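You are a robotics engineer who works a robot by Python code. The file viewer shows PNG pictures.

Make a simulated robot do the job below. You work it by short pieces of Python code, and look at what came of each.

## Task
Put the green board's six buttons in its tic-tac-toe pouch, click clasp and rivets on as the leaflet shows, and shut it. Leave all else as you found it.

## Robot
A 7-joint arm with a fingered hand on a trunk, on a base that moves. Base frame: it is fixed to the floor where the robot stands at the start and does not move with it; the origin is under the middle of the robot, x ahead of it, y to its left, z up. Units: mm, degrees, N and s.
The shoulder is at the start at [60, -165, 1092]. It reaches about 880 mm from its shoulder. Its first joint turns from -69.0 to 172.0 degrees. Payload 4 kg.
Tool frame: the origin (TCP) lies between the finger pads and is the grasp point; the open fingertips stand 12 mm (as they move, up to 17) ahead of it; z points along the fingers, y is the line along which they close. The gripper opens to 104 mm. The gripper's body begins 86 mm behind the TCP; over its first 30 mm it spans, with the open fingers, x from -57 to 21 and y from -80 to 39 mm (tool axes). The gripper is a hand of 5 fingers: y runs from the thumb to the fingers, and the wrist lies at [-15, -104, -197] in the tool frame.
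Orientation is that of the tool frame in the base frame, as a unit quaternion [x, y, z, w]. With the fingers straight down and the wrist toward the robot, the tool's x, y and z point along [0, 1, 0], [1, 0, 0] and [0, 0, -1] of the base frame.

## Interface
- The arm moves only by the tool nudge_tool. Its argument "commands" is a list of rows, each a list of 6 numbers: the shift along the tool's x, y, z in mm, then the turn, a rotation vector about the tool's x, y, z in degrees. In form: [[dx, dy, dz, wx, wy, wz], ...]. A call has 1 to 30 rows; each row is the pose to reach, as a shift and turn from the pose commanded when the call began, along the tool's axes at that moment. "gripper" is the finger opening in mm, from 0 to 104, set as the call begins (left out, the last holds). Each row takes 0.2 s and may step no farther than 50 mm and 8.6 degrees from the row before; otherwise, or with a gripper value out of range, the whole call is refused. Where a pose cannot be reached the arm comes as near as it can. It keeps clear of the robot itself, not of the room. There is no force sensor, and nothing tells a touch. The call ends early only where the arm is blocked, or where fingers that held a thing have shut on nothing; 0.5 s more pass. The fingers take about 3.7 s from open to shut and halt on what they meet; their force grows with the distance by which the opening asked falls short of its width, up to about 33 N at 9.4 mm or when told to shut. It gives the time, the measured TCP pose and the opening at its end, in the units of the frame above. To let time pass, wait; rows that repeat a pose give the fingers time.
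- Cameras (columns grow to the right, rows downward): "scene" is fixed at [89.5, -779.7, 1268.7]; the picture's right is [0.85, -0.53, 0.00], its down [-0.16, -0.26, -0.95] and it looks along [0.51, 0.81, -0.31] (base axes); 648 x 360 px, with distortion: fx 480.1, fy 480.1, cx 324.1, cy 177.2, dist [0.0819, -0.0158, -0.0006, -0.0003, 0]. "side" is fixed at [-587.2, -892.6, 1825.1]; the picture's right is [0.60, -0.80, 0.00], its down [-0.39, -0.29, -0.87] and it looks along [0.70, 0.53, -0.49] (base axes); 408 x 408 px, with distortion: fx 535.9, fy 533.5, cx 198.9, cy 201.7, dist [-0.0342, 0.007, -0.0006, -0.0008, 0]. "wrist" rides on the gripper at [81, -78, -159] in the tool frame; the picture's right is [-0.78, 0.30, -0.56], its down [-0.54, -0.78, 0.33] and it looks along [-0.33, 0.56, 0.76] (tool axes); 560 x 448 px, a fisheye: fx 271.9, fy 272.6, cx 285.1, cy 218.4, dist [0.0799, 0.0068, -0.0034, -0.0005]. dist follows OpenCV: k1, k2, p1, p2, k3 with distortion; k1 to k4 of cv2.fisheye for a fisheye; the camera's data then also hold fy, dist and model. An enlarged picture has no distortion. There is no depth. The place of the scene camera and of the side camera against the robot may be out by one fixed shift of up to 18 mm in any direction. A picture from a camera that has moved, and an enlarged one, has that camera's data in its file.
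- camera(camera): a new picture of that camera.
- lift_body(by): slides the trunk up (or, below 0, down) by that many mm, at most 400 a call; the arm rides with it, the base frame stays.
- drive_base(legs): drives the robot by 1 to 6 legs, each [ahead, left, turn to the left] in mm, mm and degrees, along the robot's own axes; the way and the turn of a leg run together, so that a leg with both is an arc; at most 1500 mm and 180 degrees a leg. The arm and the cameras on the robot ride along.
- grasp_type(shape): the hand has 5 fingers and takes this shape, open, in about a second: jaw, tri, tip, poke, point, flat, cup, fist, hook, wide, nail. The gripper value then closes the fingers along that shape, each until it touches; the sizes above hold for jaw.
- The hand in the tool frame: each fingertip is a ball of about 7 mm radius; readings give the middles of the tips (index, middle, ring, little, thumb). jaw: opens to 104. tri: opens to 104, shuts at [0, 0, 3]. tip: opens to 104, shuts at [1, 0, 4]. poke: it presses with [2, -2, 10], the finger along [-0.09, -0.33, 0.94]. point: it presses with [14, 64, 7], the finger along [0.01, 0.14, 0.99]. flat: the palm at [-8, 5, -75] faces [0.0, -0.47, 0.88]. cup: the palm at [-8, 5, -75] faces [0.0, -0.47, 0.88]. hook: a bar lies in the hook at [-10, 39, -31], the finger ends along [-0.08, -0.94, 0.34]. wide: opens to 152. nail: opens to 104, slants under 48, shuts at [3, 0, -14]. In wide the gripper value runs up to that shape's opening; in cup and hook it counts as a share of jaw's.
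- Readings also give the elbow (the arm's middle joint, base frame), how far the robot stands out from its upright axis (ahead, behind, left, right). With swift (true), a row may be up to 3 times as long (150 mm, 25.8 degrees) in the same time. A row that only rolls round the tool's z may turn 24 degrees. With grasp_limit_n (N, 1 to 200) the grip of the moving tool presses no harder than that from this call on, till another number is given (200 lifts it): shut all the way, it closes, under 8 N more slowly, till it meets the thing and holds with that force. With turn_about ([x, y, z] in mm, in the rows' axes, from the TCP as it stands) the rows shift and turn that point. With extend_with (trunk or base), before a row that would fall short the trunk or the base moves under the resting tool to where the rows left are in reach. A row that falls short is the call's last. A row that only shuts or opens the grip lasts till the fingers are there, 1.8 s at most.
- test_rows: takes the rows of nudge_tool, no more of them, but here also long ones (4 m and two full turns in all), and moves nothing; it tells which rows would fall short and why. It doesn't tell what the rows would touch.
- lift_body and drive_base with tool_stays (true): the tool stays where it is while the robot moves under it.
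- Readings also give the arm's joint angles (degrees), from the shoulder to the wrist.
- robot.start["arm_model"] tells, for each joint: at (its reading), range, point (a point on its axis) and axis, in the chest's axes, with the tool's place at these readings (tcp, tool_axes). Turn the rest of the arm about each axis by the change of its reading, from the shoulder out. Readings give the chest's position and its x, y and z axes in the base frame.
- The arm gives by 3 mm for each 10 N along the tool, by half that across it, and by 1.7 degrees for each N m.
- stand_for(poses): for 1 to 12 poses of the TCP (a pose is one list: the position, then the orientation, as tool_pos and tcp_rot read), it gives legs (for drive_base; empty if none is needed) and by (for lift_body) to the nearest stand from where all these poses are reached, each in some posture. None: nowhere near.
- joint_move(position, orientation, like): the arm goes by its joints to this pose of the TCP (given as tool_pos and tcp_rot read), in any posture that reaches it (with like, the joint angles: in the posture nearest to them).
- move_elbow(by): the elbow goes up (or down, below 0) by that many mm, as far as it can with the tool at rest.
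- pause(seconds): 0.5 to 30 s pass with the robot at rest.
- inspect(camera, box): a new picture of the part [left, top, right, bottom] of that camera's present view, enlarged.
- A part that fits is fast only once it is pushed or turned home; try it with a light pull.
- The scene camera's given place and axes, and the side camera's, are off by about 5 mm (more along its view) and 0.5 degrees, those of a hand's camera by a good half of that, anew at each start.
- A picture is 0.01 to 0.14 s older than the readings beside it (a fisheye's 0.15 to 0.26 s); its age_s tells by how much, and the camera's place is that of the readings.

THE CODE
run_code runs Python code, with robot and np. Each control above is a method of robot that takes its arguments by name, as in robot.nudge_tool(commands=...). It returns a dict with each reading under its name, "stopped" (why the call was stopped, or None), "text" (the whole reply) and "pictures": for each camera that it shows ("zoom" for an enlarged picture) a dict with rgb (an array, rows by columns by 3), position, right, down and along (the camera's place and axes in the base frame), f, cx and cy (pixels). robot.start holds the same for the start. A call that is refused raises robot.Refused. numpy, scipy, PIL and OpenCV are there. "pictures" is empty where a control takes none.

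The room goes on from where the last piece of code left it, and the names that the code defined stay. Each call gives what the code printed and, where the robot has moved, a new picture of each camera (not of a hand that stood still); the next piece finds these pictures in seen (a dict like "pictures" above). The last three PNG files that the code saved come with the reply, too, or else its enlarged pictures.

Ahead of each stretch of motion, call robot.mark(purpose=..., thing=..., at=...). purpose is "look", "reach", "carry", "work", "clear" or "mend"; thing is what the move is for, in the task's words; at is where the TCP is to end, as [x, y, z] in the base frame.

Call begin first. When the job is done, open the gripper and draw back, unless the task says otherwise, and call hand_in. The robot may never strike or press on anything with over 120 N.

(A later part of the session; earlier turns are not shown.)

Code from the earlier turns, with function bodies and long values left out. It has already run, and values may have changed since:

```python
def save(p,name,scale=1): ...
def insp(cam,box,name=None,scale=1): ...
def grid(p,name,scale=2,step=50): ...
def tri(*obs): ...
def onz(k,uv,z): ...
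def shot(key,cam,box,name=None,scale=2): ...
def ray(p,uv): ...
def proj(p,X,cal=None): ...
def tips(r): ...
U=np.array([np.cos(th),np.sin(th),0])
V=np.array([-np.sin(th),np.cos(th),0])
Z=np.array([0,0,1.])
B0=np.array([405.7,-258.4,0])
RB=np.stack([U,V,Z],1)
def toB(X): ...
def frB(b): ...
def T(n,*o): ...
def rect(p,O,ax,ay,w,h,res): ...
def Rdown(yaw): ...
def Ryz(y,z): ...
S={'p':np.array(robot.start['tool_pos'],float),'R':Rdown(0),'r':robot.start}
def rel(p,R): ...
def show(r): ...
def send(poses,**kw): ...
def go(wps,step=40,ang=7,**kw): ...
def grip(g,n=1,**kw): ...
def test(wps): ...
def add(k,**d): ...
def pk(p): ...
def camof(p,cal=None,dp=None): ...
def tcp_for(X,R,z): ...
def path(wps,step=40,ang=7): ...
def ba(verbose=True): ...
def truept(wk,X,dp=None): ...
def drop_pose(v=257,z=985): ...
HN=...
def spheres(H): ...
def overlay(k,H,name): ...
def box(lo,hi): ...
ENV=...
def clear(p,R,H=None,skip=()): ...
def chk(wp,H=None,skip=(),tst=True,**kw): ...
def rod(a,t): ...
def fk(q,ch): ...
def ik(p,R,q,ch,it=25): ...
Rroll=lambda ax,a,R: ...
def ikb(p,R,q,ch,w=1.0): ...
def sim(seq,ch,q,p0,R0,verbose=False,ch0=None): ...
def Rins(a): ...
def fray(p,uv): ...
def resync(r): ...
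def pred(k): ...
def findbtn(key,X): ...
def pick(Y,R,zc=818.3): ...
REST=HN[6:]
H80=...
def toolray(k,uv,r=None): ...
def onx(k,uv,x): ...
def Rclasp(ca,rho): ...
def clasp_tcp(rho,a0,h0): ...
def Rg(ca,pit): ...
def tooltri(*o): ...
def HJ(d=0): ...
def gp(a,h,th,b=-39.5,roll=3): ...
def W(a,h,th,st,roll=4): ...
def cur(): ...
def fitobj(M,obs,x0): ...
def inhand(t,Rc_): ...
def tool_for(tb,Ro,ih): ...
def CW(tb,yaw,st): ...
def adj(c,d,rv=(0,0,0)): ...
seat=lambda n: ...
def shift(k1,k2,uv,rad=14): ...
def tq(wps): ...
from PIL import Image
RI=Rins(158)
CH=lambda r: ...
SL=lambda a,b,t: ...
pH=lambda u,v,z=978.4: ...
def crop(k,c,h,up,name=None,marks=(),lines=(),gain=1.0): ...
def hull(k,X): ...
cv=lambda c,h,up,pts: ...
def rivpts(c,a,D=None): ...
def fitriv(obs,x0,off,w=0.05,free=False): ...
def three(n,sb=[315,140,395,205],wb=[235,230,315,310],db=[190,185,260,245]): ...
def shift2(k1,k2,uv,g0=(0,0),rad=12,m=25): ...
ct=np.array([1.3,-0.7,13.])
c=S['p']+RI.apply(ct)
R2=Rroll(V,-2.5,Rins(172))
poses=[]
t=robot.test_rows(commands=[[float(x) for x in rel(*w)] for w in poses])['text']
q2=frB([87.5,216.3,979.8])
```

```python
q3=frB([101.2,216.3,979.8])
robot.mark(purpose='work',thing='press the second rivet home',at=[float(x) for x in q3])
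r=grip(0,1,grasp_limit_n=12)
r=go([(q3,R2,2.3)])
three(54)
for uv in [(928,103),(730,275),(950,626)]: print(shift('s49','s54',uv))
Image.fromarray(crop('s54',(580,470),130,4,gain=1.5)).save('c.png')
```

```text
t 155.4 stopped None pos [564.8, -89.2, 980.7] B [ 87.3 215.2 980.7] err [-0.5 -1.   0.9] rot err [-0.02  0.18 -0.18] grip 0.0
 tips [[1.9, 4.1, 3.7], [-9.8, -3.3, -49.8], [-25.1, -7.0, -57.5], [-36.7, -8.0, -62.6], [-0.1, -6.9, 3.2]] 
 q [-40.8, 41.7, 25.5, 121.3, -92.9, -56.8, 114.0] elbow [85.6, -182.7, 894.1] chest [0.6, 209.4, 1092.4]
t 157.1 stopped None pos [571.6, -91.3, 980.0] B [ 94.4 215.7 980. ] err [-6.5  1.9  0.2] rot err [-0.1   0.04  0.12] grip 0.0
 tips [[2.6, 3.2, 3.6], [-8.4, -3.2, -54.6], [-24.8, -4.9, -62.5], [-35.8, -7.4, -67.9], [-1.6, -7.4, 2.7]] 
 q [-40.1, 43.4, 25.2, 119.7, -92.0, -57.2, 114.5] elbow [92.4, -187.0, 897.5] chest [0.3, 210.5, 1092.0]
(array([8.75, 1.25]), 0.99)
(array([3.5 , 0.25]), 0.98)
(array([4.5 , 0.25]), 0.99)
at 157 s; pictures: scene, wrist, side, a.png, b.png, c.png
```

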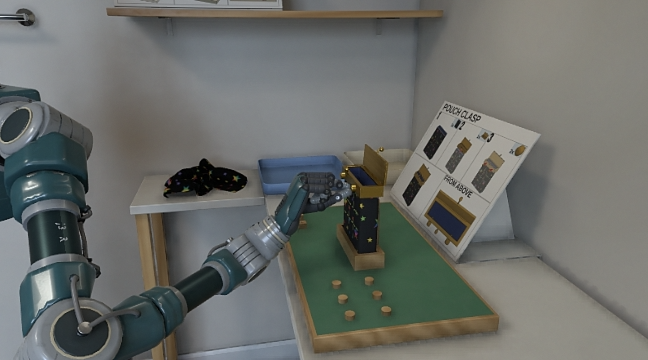

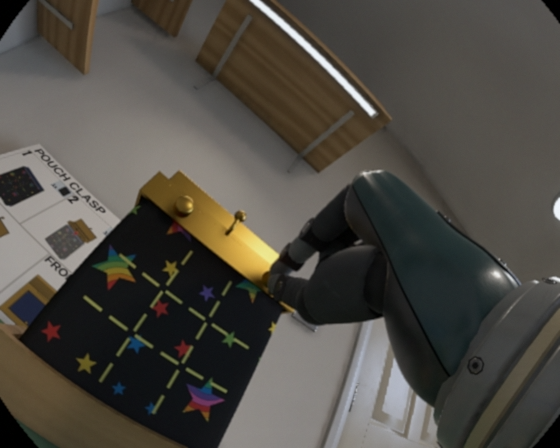

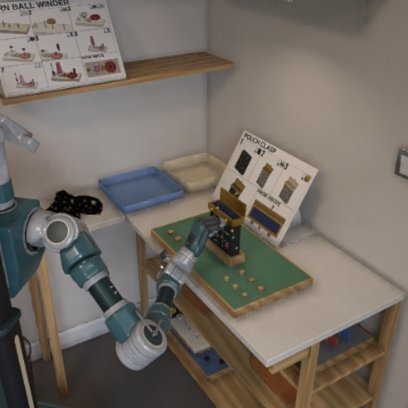

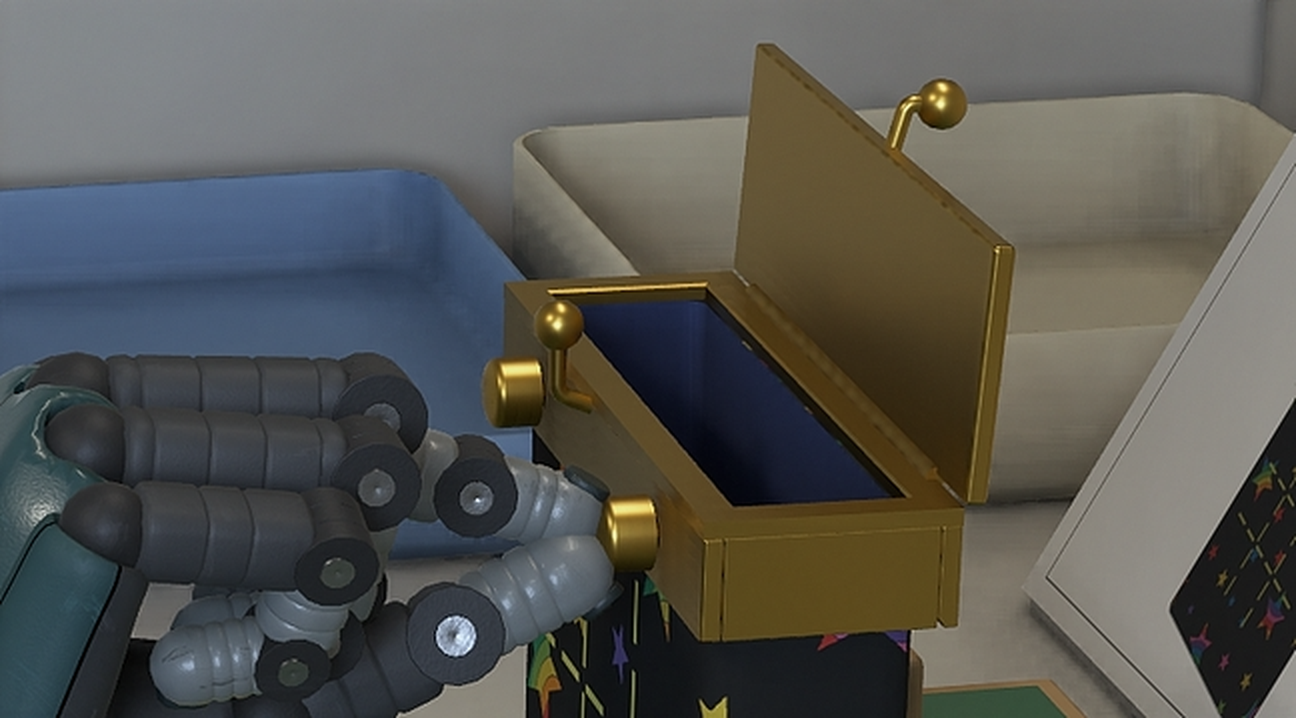

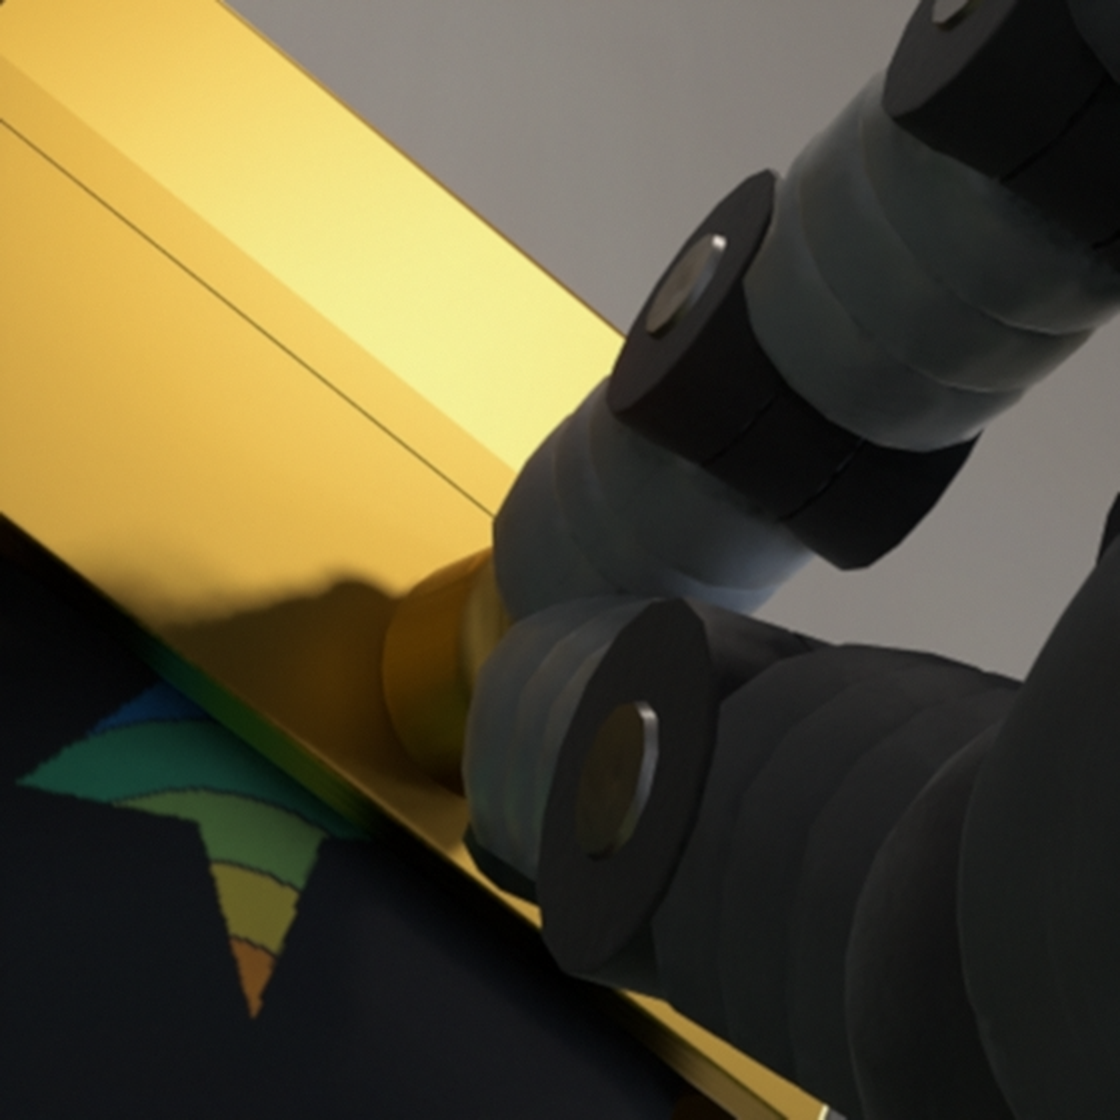

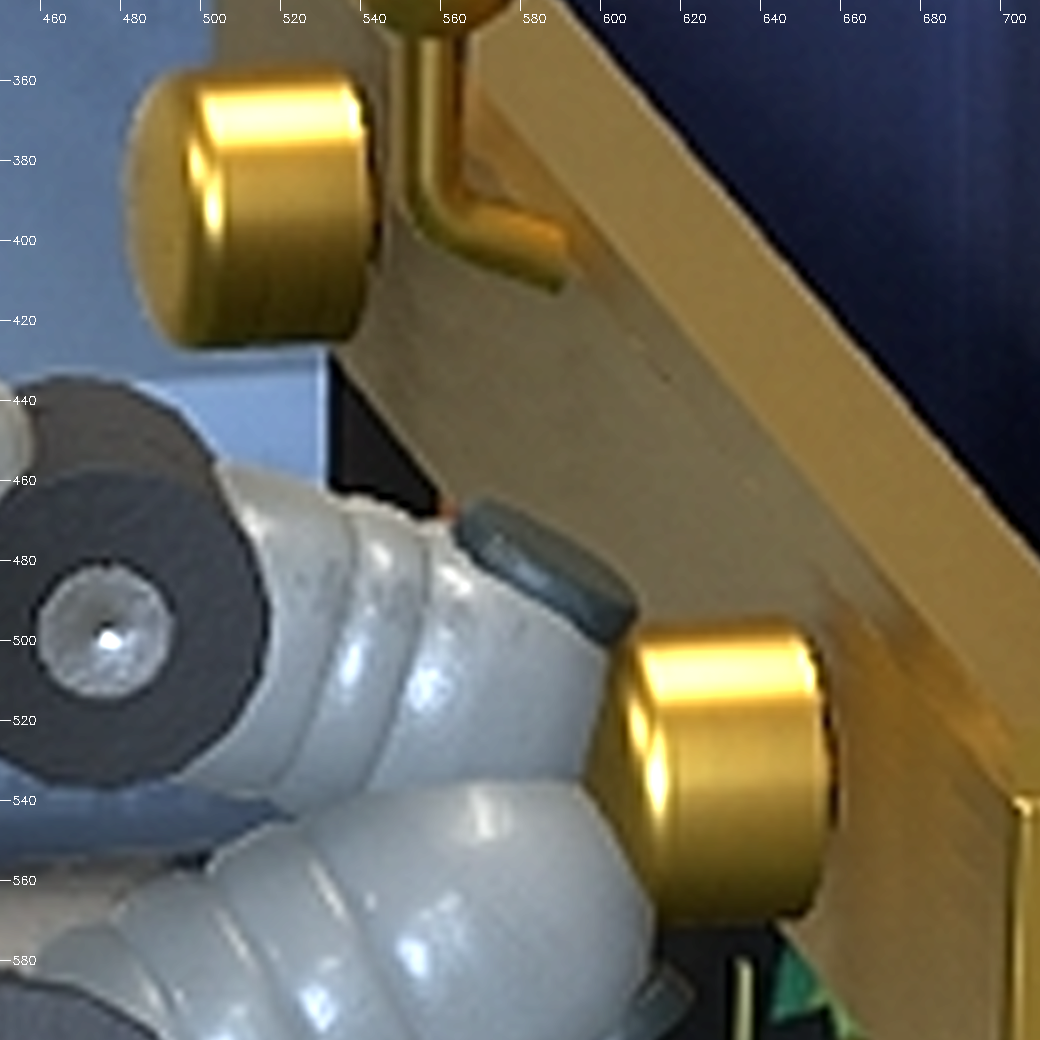

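```python
q4=frB([101.8,216.3,979.2])
robot.mark(purpose='work',thing='light pull on the second rivet',at=[float(x) for x in q4-U*8])
r=go([(q3-U*7,R2,3.5)])
r=send([(q3-U*7,R2),(q3-U*6,R2),(q4-U*3,R2),(q4,R2)],gripper=19)
r=grip(0,1,grasp_limit_n=5)
shot('s55','scene',[315,140,395,205])
r=go([(q4-U*8-Z*0.3,R2,2.2)])
three(56)
for uv in [(928,103),(730,275),(950,626),(510,395),(625,533)]: print(shift2('s55','s56',uv,(-44,0),m=20))
Image.fromarray(np.hstack([crop('s55',(575,470),130,3,gain=1.5),crop('s56',(535,474),130,3,gain=1.5)])).save('c.png')
```

```text
t 158.1 stopped None pos [569.6, -90.2, 979.0] B [ 92.2 216.  979. ] err [-2.   0.5 -0.8] rot err [-0.02  0.19  0.04] grip 0.0
 tips [[4.2, 1.7, 4.8], [-8.7, -1.5, -57.3], [-25.3, -3.8, -64.5], [-37.3, -6.2, -70.0], [-3.5, -4.9, 1.8]] 
 q [-40.4, 42.9, 25.3, 120.3, -92.1, -57.3, 114.2] elbow [92.9, -188.1, 896.9] chest [2.5, 210.5, 1091.2]
t 160.0 stopped None pos [577.8, -93.3, 978.3] B [100.9 216.1 978.3] err [-0.9  0.1 -0.9] rot err [-0.02  0.19  0.04] grip 16.6
 tips [[0.1, 17.0, 4.3], [-9.1, -2.8, -46.7], [-25.5, -6.9, -55.8], [-36.1, -7.8, -62.7], [-0.4, -17.5, 3.0]] 
 q [-39.5, 43.6, 25.2, 119.1, -91.8, -57.0, 114.5] elbow [99.0, -188.5, 895.8] chest [2.6, 210.4, 1091.2]
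t 161.1 stopped None pos [577.7, -93.1, 978.3] B [100.8 216.2 978.3] err [-1.   0.3 -0.9] rot err [-0.06  0.26  0.11] grip 5.8
 tips [[1.4, 11.3, 4.0], [-9.2, -3.4, -51.1], [-25.0, -7.0, -60.3], [-36.8, -8.1, -65.0], [0.6, -12.3, 2.3]] 
 q [-39.5, 43.5, 25.2, 119.2, -91.8, -57.0, 114.5] elbow [99.0, -188.5, 895.8] chest [2.6, 210.5, 1091.2]
t 162.2 stopped None pos [570.3, -90.6, 979.0] B [ 93.  215.9 979. ] err [-0.9 -0.1  0.1] rot err [-0.19  0.17  0.11] grip 5.1
 tips [[0.9, 11.0, 5.3], [-7.7, -1.9, -56.2], [-25.0, -5.1, -64.3], [-36.1, -5.9, -67.9], [0.6, -12.3, 2.3]] 
 q [-40.3, 42.8, 25.2, 120.2, -92.3, -57.3, 114.3] elbow [90.0, -186.9, 895.6] chest [2.4, 210.6, 1091.2]
(array([-50.25,  -9.5 ]), 0.98)
(array([-32.25,  -6.25]), 0.96)
(array([-36.5 ,  -6.25]), 0.83)
(array([-33.5,   5. ]), 0.89)
(array([-38.75,   5.75]), 0.95)
at 162 s; pictures: scene, wrist, side, a.png, b.png, c.png
```

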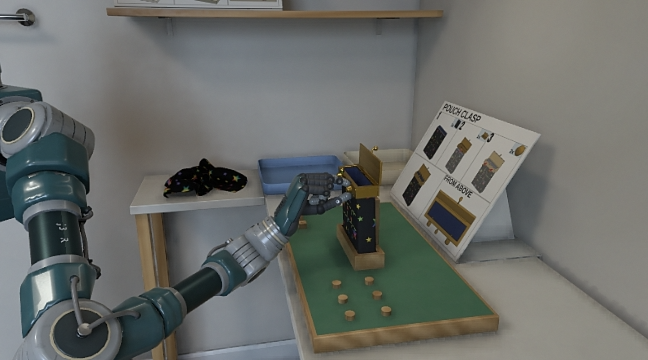

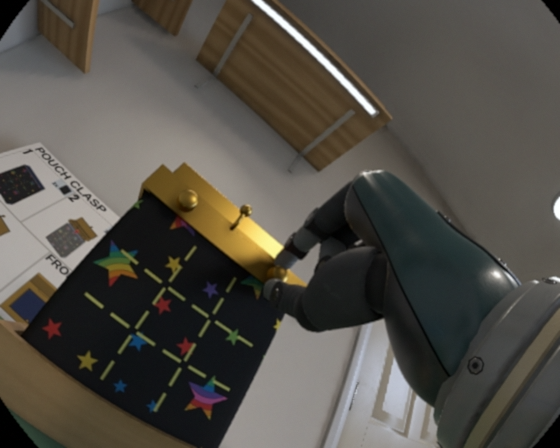

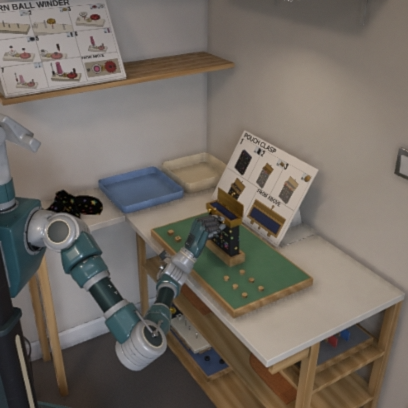

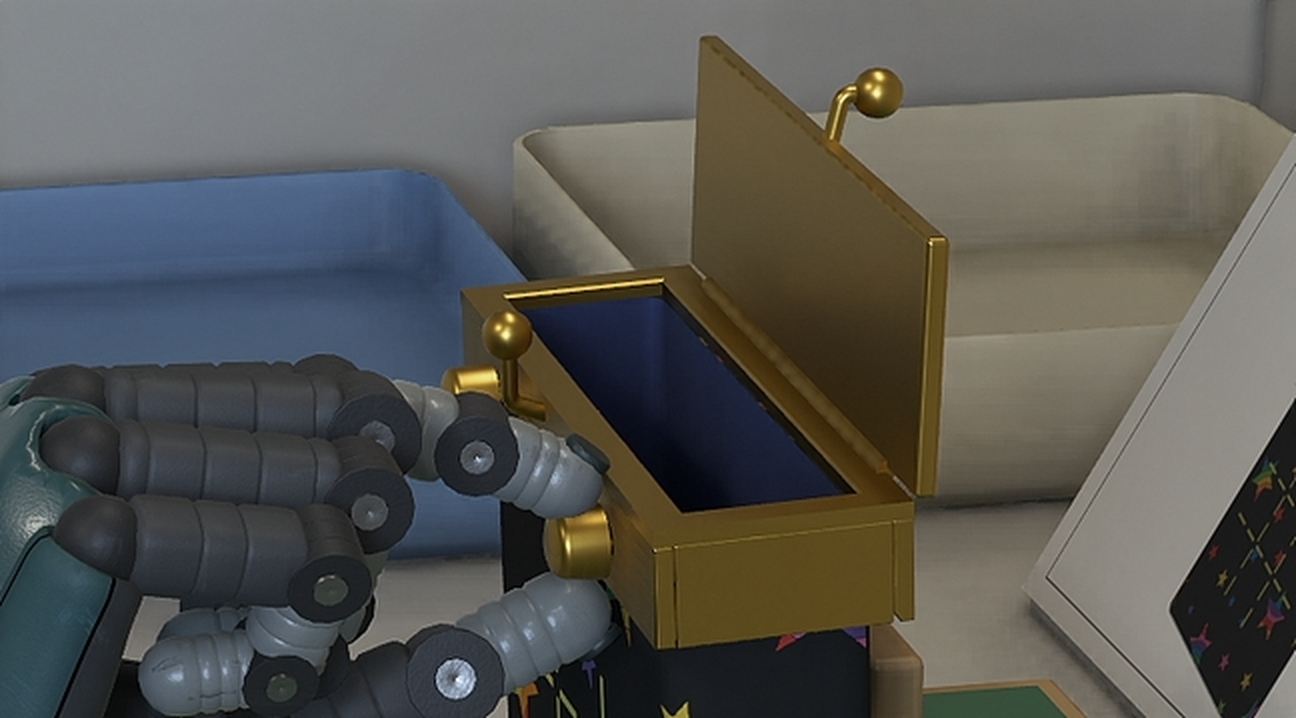

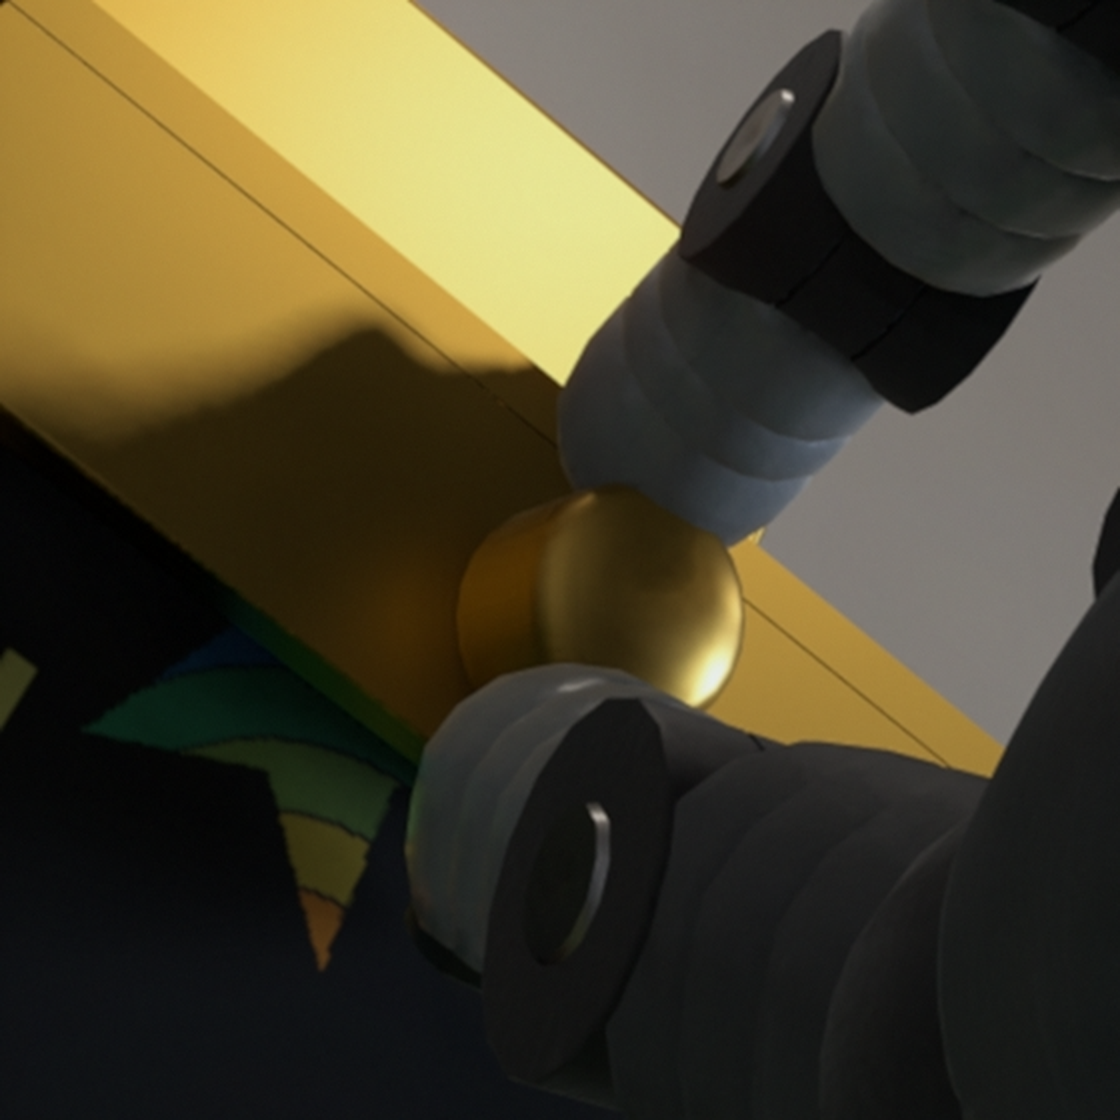

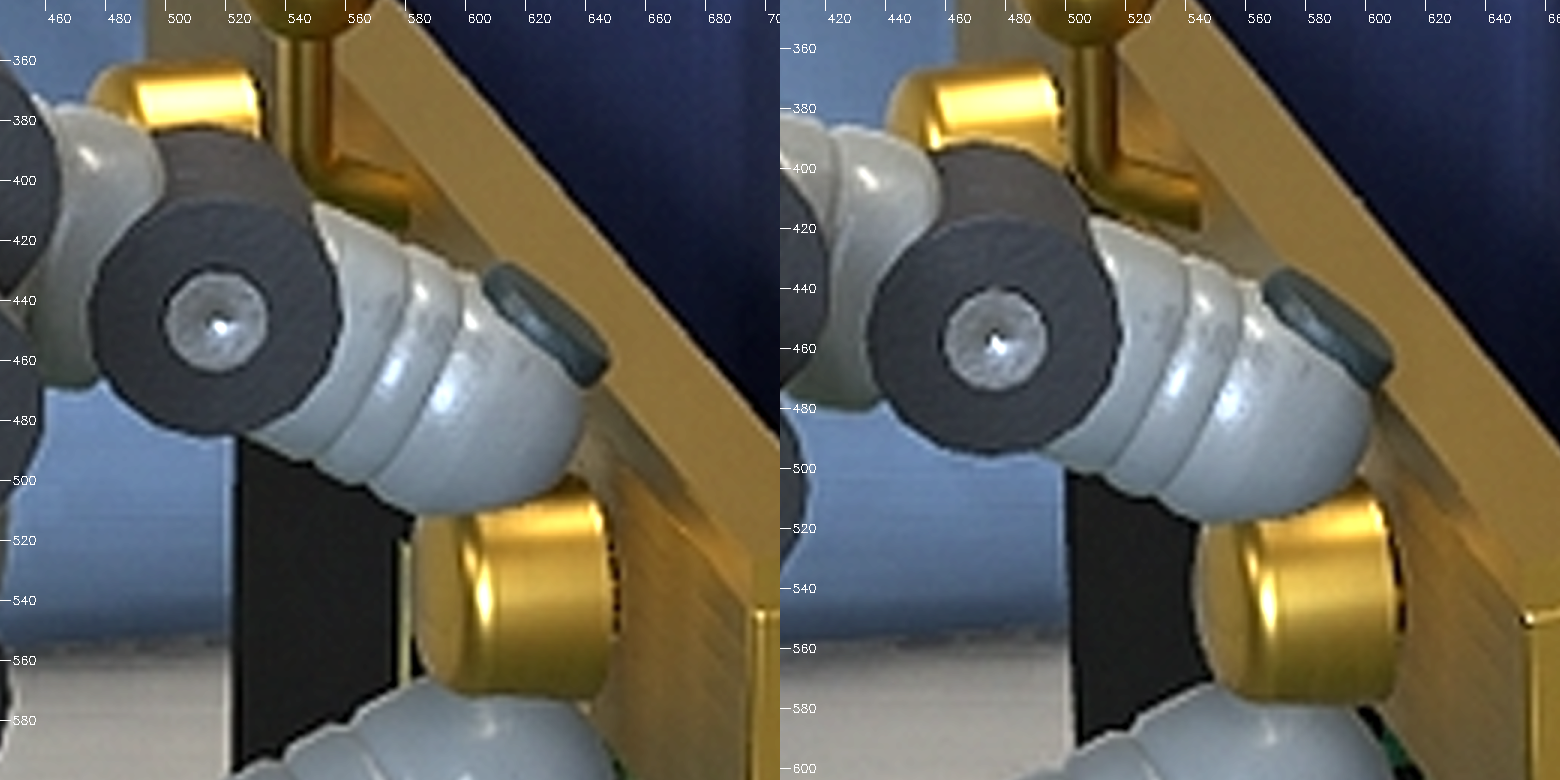

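```python
print('HN',HN);print('H80',H80);print('REST',REST);print({k:(v[0].round(1).tolist(),np.array(v[2]).round(1).tolist()) for k,v in ENV.items()})
def Rp(th,yaw=0,roll=0):
    z=U*np.cos(np.radians(th))-Z*np.sin(np.radians(th));y=U*np.sin(np.radians(th))+Z*np.cos(np.radians(th))
    return Rroll(Z,yaw,Rroll(U,roll,Ryz(y,z)))
IT=np.array([5,55,3.])
for th in (50,60,70,80):
  for yaw in (0,15):
    RL=Rp(th,yaw)
    wp=[(frB([82,217,985]),R2),(frB([90,220,1020]),SL(R2,RL,0.55)),(frB([182,228,1052])-RL.apply(IT),RL),(frB([181,228,1030])-RL.apply(IT),RL),(frB([125,228,1000])-RL.apply(IT),RL)]
    print(th,yaw,tq(wp))
```

```text
HN [((2, -24, -15), (3, -43, -14), 9.5), ((3, -43, -14), (2, -41, -50), 10), ((2, -41, -50), (1, -46, -100), 14), ((2, 24, -14), (5, 38, -20), 8.5), ((5, 38, -20), (9, 48, -40), 9.5), ((9, 48, -40), (11, 25, -82), 11), ((-9, -3, -47), (-9, 8, -34), 8.5), ((-9, 8, -34), (-9, 36, -40), 9.5), ((-9, 36, -40), (-9, 27, -84), 10), ((-25, -6, -55), (-26, 5, -41), 8.5), ((-26, 5, -41), (-29, 31, -44), 9.5), ((-29, 31, -44), (-29, 24, -86), 10), ((-37, -8, -62), (-39, 2, -49), 8.5), ((-39, 2, -49), (-45, 25, -48), 9.5), ((-45, 25, -48), (-47, 22, -88), 10), ((10, 25, -88), (-46, 22, -92), 12), ((10, 25, -88), (8, -40, -122), 13), ((-46, 22, -92), (-42, -40, -122), 13), ((-18, 22, -90), (-15, -40, -122), 15), ((-15, -58, -137), (-15, -70, -152), 36), ((-15, -80, -165), (-15, -104, -197), 46), ((84, -84, -167), (86, -86, -170), 20), ((20, -85, -165), (81, -84, -165), 10)]
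H80 [((0.7, -47, 2.3), (1, -48, -16), 8), ((1, -48, -16), (2, -45, -52), 10), ((2, -45, -52), (3, -42, -100), 15), ((1, 47, 3.8), (3, 50, -14), 8), ((3, 50, -14), (7, 47, -38), 9.5), ((7, 47, -38), (11, 25, -82), 11), ((-9, -3, -47), (-9, 8, -34), 8.5), ((-9, 8, -34), (-9, 36, -40), 9.5), ((-9, 36, -40), (-9, 27, -84), 10), ((-25, -6, -55), (-26, 5, -41), 8.5), ((-26, 5, -41), (-29, 31, -44), 9.5), ((-29, 31, -44), (-29, 24, -86), 10), ((-37, -8, -62), (-39, 2, -49), 8.5), ((-39, 2, -49), (-45, 25, -48), 9.5), ((-45, 25, -48), (-47, 22, -88), 10), ((10, 25, -88), (-46, 22, -92), 12), ((10, 25, -88), (8, -40, -122), 13), ((-46, 22, -92), (-42, -40, -122), 13), ((-18, 22, -90), (-15, -40, -122), 15), ((-15, -58, -137), (-15, -70, -152), 36), ((-15, -80, -165), (-15, -104, -197), 46), ((84, -84, -167), (86, -86, -170), 20), ((20, -85, -165), (81, -84, -165), 10)]
REST [((-9, -3, -47), (-9, 8, -34), 8.5), ((-9, 8, -34), (-9, 36, -40), 9.5), ((-9, 36, -40), (-9, 27, -84), 10), ((-25, -6, -55), (-26, 5, -41), 8.5), ((-26, 5, -41), (-29, 31, -44), 9.5), ((-29, 31, -44), (-29, 24, -86), 10), ((-37, -8, -62), (-39, 2, -49), 8.5), ((-39, 2, -49), (-45, 25, -48), 9.5), ((-45, 25, -48), (-47, 22, -88), 10), ((10, 25, -88), (-46, 22, -92), 12), ((10, 25, -88), (8, -40, -122), 13), ((-46, 22, -92), (-42, -40, -122), 13), ((-18, 22, -90), (-15, -40, -122), 15), ((-15, -58, -137), (-15, -70, -152), 36), ((-15, -80, -165), (-15, -104, -197), 46), ((84, -84, -167), (86, -86, -170), 20), ((20, -85, -165), (81, -84, -165), 10)]
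{'pouch': ([133.2, 257.5, 907.8], [18.2, 66.5, 79.8]), 'back': ([156.5, 257.5, 894.0], [5.5, 62.5, 66.0]), 'holder': ([133.5, 257.8, 843.0], [29.0, 77.8, 15.0]), 'clasp': ([133.7, 256.9, 980.4], [22.3, 70.2, 10.5]), 'lid': ([161.0, 256.9, 1012.5], [2.0, 70.2, 22.5]), 'ballF': ([105.4, 261.9, 1002.7], [4.5, 4.5, 4.5]), 'ballL': ([173.7, 251.4, 1040.7], [4.5, 4.5, 4.5]), 'r1': ([38.5, 395.5, 839.2], [9.5, 9.5, 11.2]), 'r2': ([38.5, 443.5, 839.2], [9.5, 9.5, 11.2]), 'leaf': ([403.0, 420.0, 935.0], [3.0, 210.0, 150.0]), 'rivL': ([107.0, 296.8, 978.7], [6, 7, 7])}
50 0 every row is in reach
50 15 every row is in reach
60 0 every row is in reach
60 15 every row is in reach
70 0 every row is in reach
70 15 every row is in reach
80 0 every row is in reach
80 15 every row is in reach
at 162 s; pictures: scene, wrist, side
```

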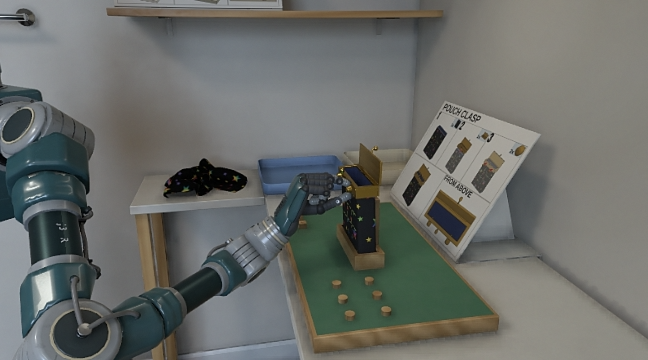

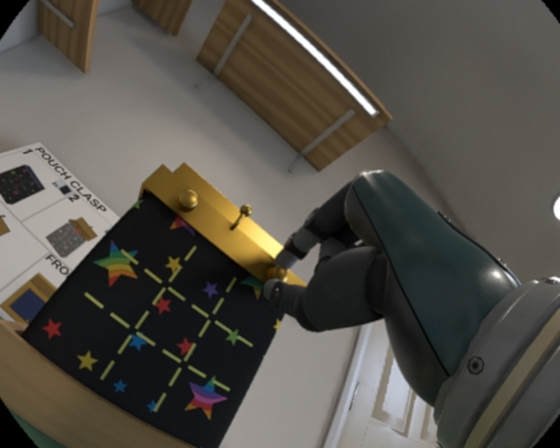

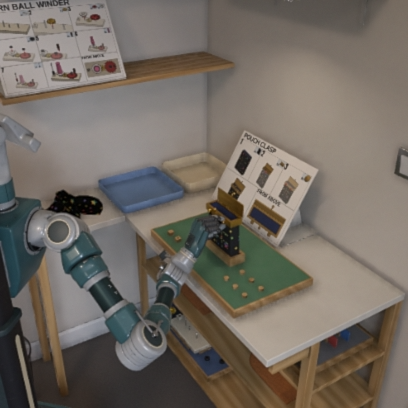

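```python
ENV['rivR']=(np.array([106.5,216.5,978.9]),np.eye(3),np.array([6,7,7]))
def HT(g):
    t=(g-8)/72
    L=lambda a,b:tuple(np.array(a,float)*(1-t)+np.array(b,float)*t)
    t0,t1,t2=L((0.7,-12,3),(0.7,-47,2.3)),L((1,-22,-14),(1,-48,-16)),L((2,-36,-50),(2,-45,-52))
    i0,i1,i2=L((1,11,3.5),(1,47,3.8)),L((2,20,-10),(3,50,-14)),L((6,29,-34),(7,47,-38))
    return [(t0,t1,9),(t1,t2,10),(t2,(3,-42,-100),15),(i0,i1,8),(i1,i2,9.5),(i2,(11,25,-82),11)]+list(REST)
RL=Rp(68);IT=np.array([1,53,3.8]);vL=228
pr=S['p']+U*6.5+Z*0.3
wpL=[(pr,R2),(pr-U*14+Z*2,R2,7),(frB([88,221,1012]),SL(R2,RL,0.45)),(frB([176,vL,1056])-SL(R2,RL,0.93).apply(IT),SL(R2,RL,0.93)),(frB([183,vL,1040])-RL.apply(IT),RL,10)]
sp,sR=S['p'].copy(),S['R'];S['p']=pr
ps=[(pr,R2)]+path(wpL[1:])
for i,(p,R) in enumerate(ps):
    g=min(92,8+26*(0.2*(i+1)))
    print(i,round(g),toB(p),[(n,v[0]) for n,v in clear(p,R,HT(g))[:3]],[(n,v[0]) for n,v in clear(p,R,HT(min(92,g+15)))[:1]],[(n,v[0]) for n,v in clear(p,R,HT(max(8,g-10)))[:1]])
S['p'],S['R']=sp,sR
print(robot.test_rows(commands=[[float(x) for x in rel(*w)] for w in ps])['text'][:80])
```

```text
0 13 [100.3 216.3 979.2] [('rivR', -2.0), ('clasp', 0.1), ('pouch', 2.1)] [('pouch', 2.0)] [('rivR', -4.5)]
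1 18 [ 91.2 216.3 979.8] [('rivR', 1.6), ('clasp', 8.9), ('pouch', 11.1)] [('rivR', 8.1)] [('rivR', -1.9)]
2 24 [ 86.3 216.3 981.1] [('rivR', 5.6), ('clasp', 13.9), ('pouch', 16.0)] [('rivR', 11.2)] [('rivR', 2.9)]
3 29 [ 86.4 216.6 984.5] [('rivR', 7.0), ('clasp', 15.9), ('pouch', 18.3)] [('rivR', 12.5)] [('rivR', 4.3)]
4 34 [ 86.6 217.6 991.2] [('rivR', 7.7), ('clasp', 17.9), ('pouch', 21.3)] [('rivR', 12.3)] [('rivR', 5.8)]
5 39 [ 87.  218.8 999.4] [('rivR', 10.1), ('clasp', 21.0), ('pouch', 24.6)] [('rivR', 13.3)] [('rivR', 8.6)]
6 44 [  87.5  220.2 1007.3] [('rivR', 13.8), ('clasp', 24.7), ('pouch', 28.3)] [('rivR', 16.9)] [('rivR', 11.7)]
7 50 [  88.5  221.3 1013.6] [('rivR', 17.5), ('clasp', 28.4), ('pouch', 32.0)] [('rivR', 21.4)] [('rivR', 15.1)]
8 55 [  93.7  222.6 1019.8] [('rivR', 17.6), ('clasp', 28.1), ('pouch', 31.8)] [('rivR', 21.8)] [('rivR', 15.7)]
9 60 [ 102.8  223.9 1026. ] [('rivR', 16.2), ('clasp', 24.9), ('lid', 25.9)] [('rivR', 19.3)] [('rivR', 15.2)]
10 65 [ 113.2  225.1 1031.2] [('lid', 15.7), ('rivR', 16.3), ('clasp', 22.1)] [('lid', 16.4)] [('rivR', 16.4)]
11 70 [ 122.5  226.1 1034.6] [('lid', 10.5), ('ballL', 14.6), ('rivR', 18.8)] [('ballL', 14.6)] [('lid', 8.9)]
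12 76 [ 128.6  226.7 1034.4] [('lid', 8.5), ('ballL', 11.6), ('rivR', 20.4)] [('ballL', 12.7)] [('lid', 5.6)]
13 81 [ 132.4  227.  1023.7] [('lid', 4.2), ('ballL', 10.0), ('rivR', 12.5)] [('lid', 9.8)] [('lid', -0.8)]
every row is in reach
fingertips at the last pose, as now bent (base frame): [[6
at 162 s; pictures: scene, wrist, side
```

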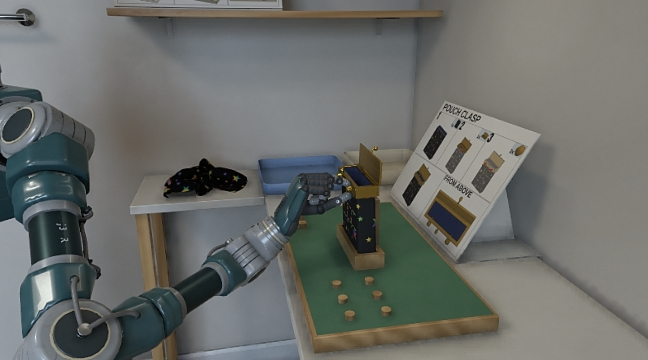

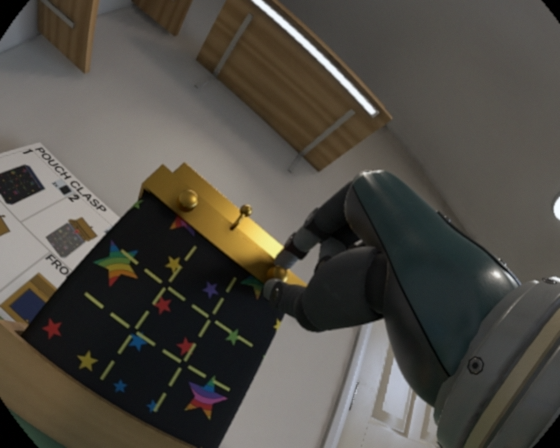

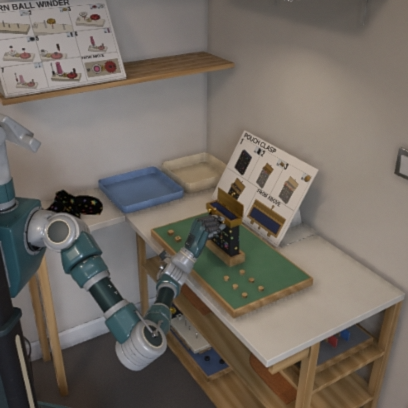

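```python
r=go([(pr,R2,3.3)])
Rm=SL(R2,RL,0.9)
wpL=[(pr-U*18+Z*2,R2,7),(frB([86,221,1014]),SL(R2,RL,0.45)),(frB([168,vL,1066])-Rm.apply(IT),Rm),(frB([184,vL,1050])-RL.apply(IT),RL,8)]
ps=[(pr,R2)]+path(wpL,ang=6)
for i,(p,R) in enumerate(ps):
    g=min(92,8+26*(0.2*(i+1)))
    print(i,round(g),toB(p),[(n,v[0]) for n,v in clear(p,R,HT(g))[:1]],[(n,v[0]) for n,v in clear(p,R,HT(max(8,g-15)))[:1]])
t=robot.test_rows(commands=[[float(x) for x in rel(*w)] for w in ps])['text'];assert 'every row' in t
robot.mark(purpose='reach',thing='lid of the clasp',at=[float(x) for x in frB([180,vL,1028])-RL.apply(IT)])
r=send(ps,gripper=92,grasp_limit_n=200)
three(57,sb=[310,125,400,205],wb=[150,100,420,340],db=[180,170,260,245])
print('elbow',toB(r['elbow']))
```

```text
t 163.1 stopped None pos [576.7, -93.2, 979.5] B [ 99.9 215.8 979.5] err [-0.6 -0.3  0.3] rot err [-0.19  0.17  0.11] grip 4.7
 tips [[0.9, 11.0, 5.3], [-7.7, -1.9, -56.2], [-25.0, -5.1, -64.3], [-36.1, -5.9, -67.9], [0.6, -12.3, 2.3]] 
 q [-39.6, 43.3, 25.2, 119.2, -92.0, -57.0, 114.7] elbow [96.0, -186.9, 891.6] chest [2.5, 210.6, 1091.2]
0 13 [100.3 216.3 979.2] [('rivR', -2.0)] [('rivR', -4.5)]
1 18 [ 91.1 216.3 979.5] [('rivR', 1.8)] [('rivR', -1.8)]
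2 24 [ 84.1 216.3 980.4] [('rivR', 7.7)] [('rivR', 4.4)]
3 29 [ 82.3 216.3 981.7] [('rivR', 10.4)] [('rivR', 6.8)]
4 34 [ 82.5 216.7 985.4] [('rivR', 11.7)] [('rivR', 8.1)]
5 39 [ 83.  217.5 991.3] [('rivR', 12.3)] [('rivR', 9.4)]
6 44 [ 83.7 218.6 998.4] [('rivR', 13.8)] [('rivR', 11.4)]
7 50 [  84.6  219.7 1005.8] [('rivR', 16.6)] [('rivR', 13.7)]
8 55 [  85.7  220.8 1012.5] [('rivR', 19.8)] [('rivR', 16.3)]
9 60 [  87.8  221.7 1018.6] [('rivR', 22.2)] [('rivR', 18.8)]
10 65 [  92.6  222.8 1025.6] [('rivR', 23.0)] [('rivR', 20.4)]
11 70 [  99.3  224.  1032.5] [('rivR', 24.0)] [('rivR', 22.4)]
12 76 [ 106.9  225.  1038.5] [('rivR', 25.9)] [('rivR', 25.2)]
13 81 [ 114.4  225.9 1042.5] [('ballL', 22.8)] [('lid', 21.1)]
14 86 [ 121.1  226.4 1043.5] [('ballL', 18.7)] [('lid', 17.4)]
15 91 [ 127.2  226.8 1040.1] [('ballL', 15.4)] [('lid', 13.7)]
16 92 [ 133.4  227.  1033.7] [('ballL', 12.3)] [('lid', 8.8)]
t 169.0 stopped None pos [610.8, -95.5, 1033.4] B [ 132.5  225.9 1033.4] err [-1.3 -0.7 -0.3] rot err [-0.28 -0.18  0.18] grip 93.7
 tips [[0.5, 53.7, 3.9], [-8.8, -4.2, -47.1], [-24.8, -7.3, -55.4], [-35.9, -8.5, -62.2], [0.3, -54.2, 2.7]] 
 q [-39.1, 74.7, 64.8, 122.0, 40.5, -85.6, 54.5] elbow [229.0, -231.2, 1033.9] chest [1.8, 209.5, 1092.3]
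elbow [-174.6  -38.4 1033.9]
at 169 s; pictures: scene, wrist, side, a.png, c.png, b.png
```

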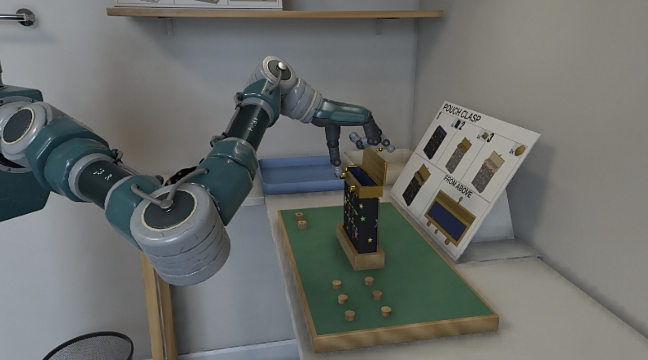

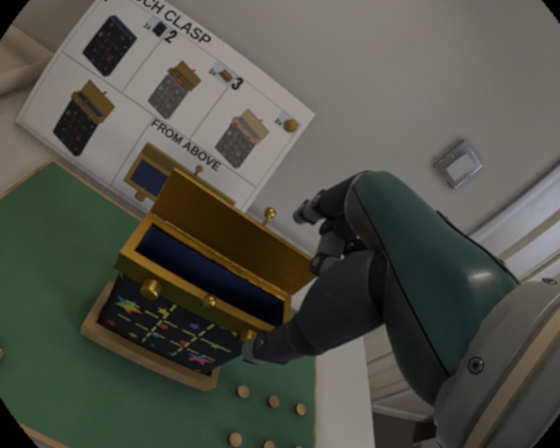

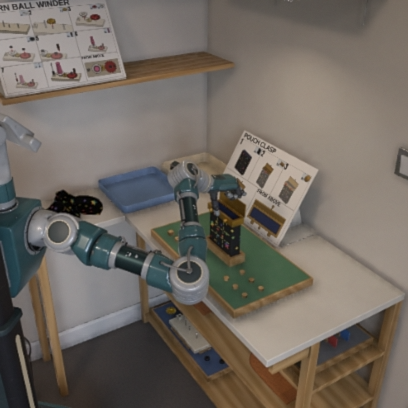

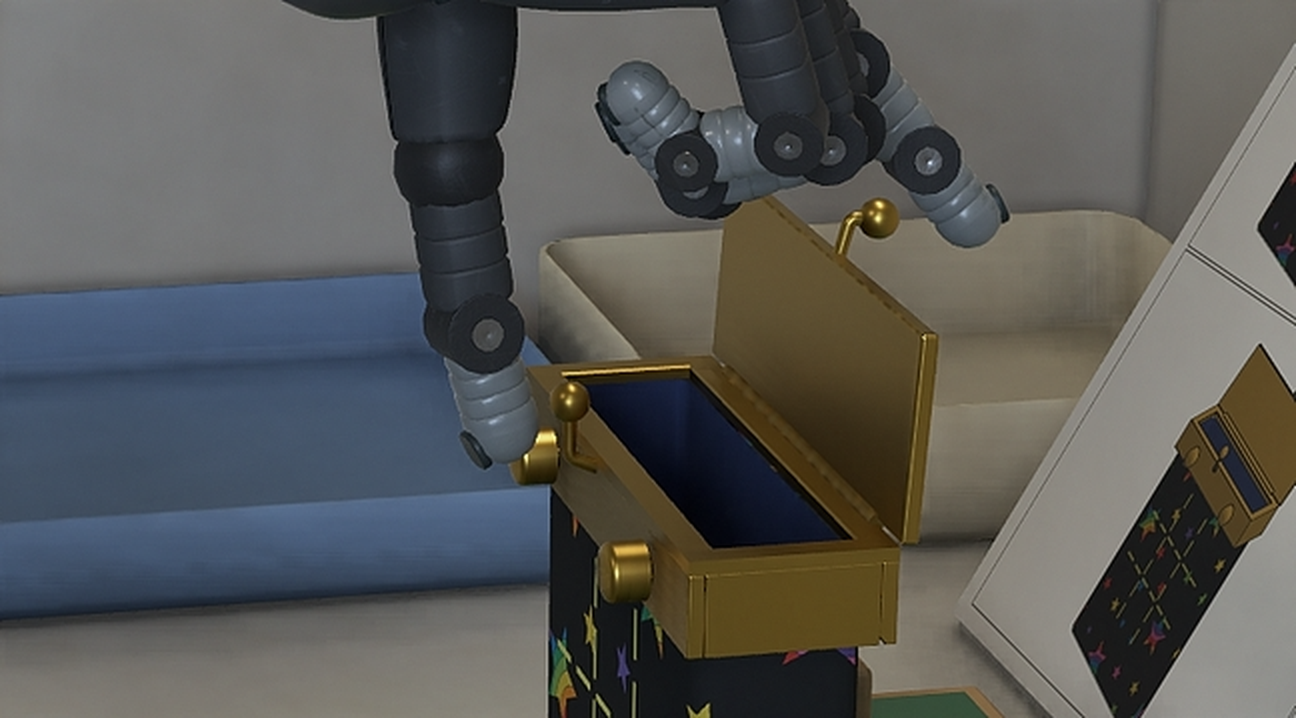

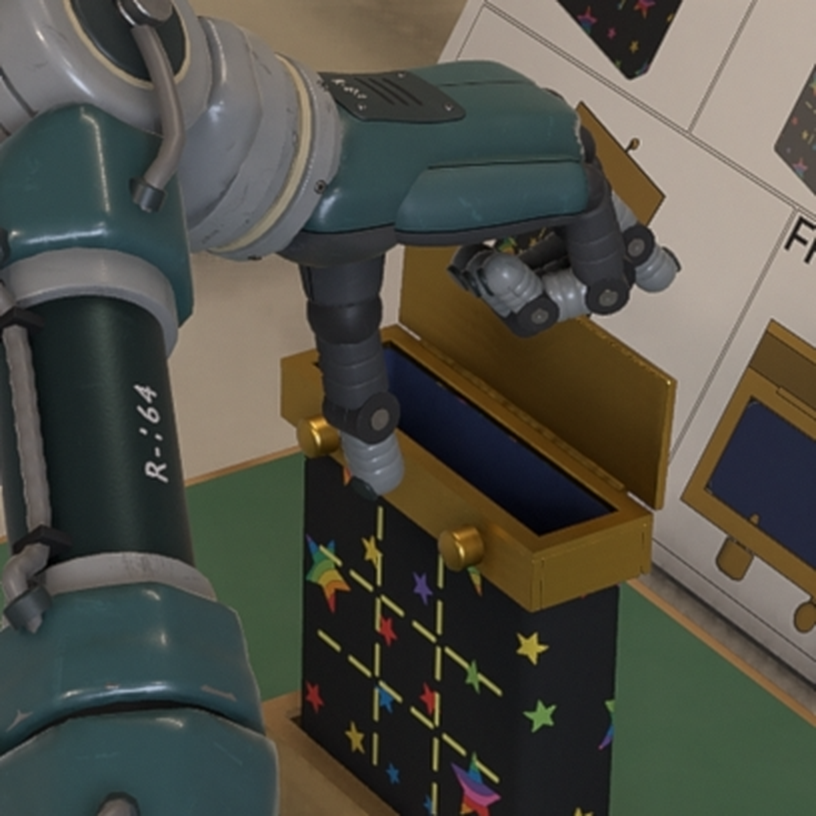

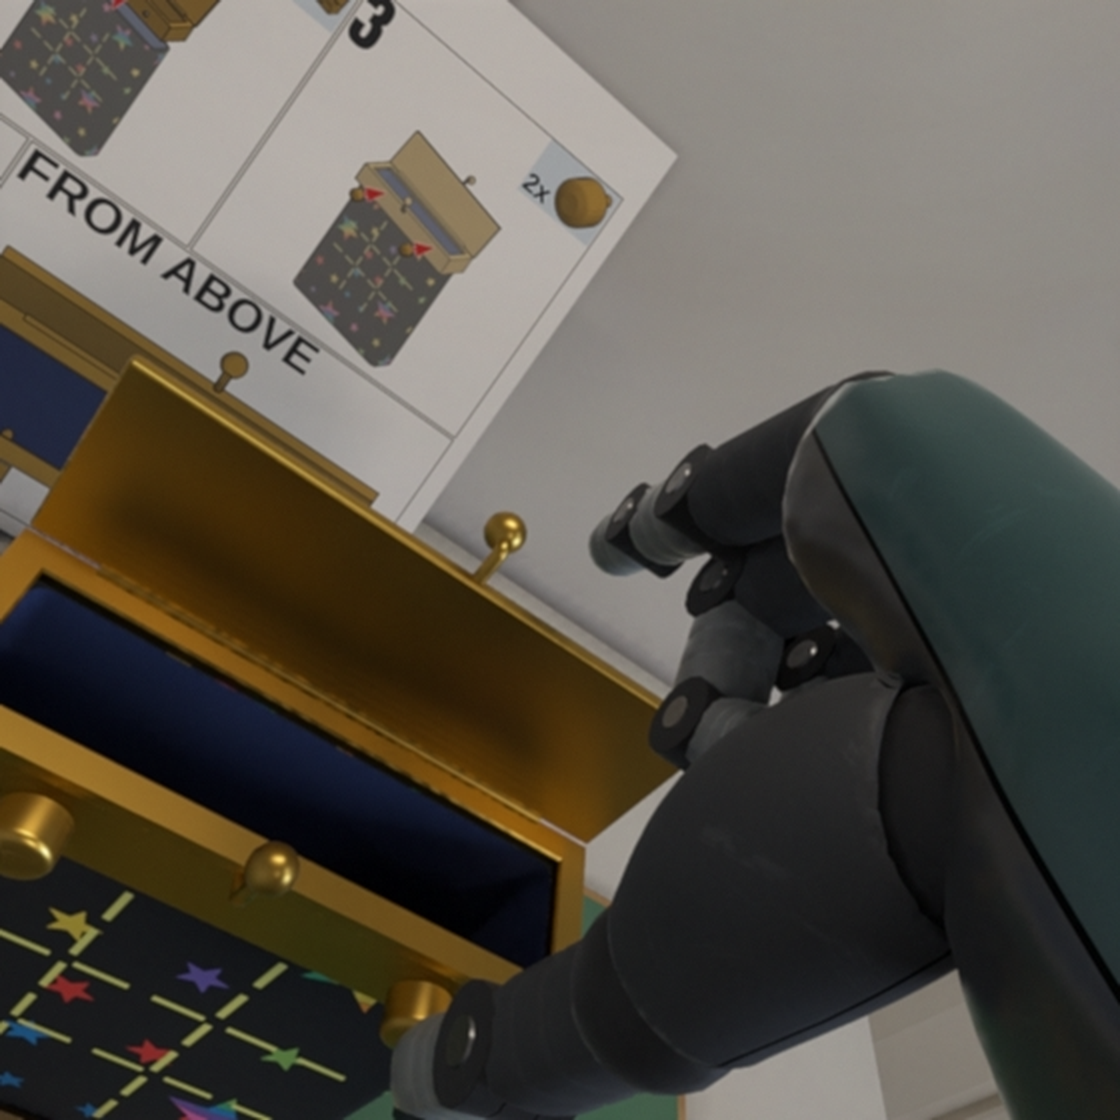

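```python
def onv(k,uv,v):
    o,d=ray(k,uv);return toB(o+d*((v-(o-B0)@V)/(d@V)))
it=T('index',('s57',(969,217)),('w57',(620,544)),('d57',(657,272)))
print('joint',onv('s57',(929,160),220),'cmd tip',toB(S['p']+RL.apply(IT)))
print('lid top outer',onv('s57',(937,335),186.8),'inner',onv('s57',(919,335),186.8),'hinge',onv('s57',(900,546),186.8),'lid bottom outer',onv('s57',(919,541),186.8),'FR',onv('s57',(686,563),186.8))
T('ballL',('s57',(879,217)),('w57',(505,533)));T('ballF',('s57',(569,400)),('w57',(272,868)))
T('thumb',('s57',(502,428)),('d57',(378,470)))
hg=np.array([156.,991.]);thf=55;dd=8
l=lambda a:np.array([-np.cos(np.radians(a)),np.sin(np.radians(a))]);nn=lambda a:np.array([np.sin(np.radians(a)),np.cos(np.radians(a))])
def tipat(ph):
    if ph>thf: return hg+44*l(ph)+4*nn(ph)+7*nn(thf)-dd*l(thf)
    return hg+(44-dd)*l(ph)+11*nn(ph)
for ph in (97,85,70,55,40,25,12,5,0): print(ph,tipat(ph).round(1))
```

```text
index [ 657.9 -113.8 1048.3] [ 183.   225.9 1048.3] [0.5, 0.5, 0.4]
joint [ 171.3  220.  1062.3] cmd tip [ 184.  228. 1050.]
lid top outer [ 163.   186.8 1034.9] inner [ 159.3  186.8 1035.2] hinge [157.  186.8 990.9] lid bottom outer [160.9 186.8 991.7] FR [112.2 186.8 990.4]
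ballL [ 655.8  -86.1 1042.2] [ 171.1  250.9 1042.2] [0.2, 0.2]
ballF [ 598.7  -53.3 1002.5] [ 106.   260.9 1002.5] [0.2, 0.2]
thumb [ 565.2  -77.2 1008.4] [  83.4  226.5 1008.4] [0.0, 0.0]
97 [ 175.7 1031.6]
85 [ 166.5 1032.6]
70 [ 155.  1031.2]
55 [ 144.4 1026.8]
40 [ 135.5 1022.6]
25 [ 128.  1016.2]
12 [ 123.1 1009.2]
5 [ 121.1 1005.1]
0 [ 120. 1002.]
at 169 s; pictures: none, as the robot has not moved
```

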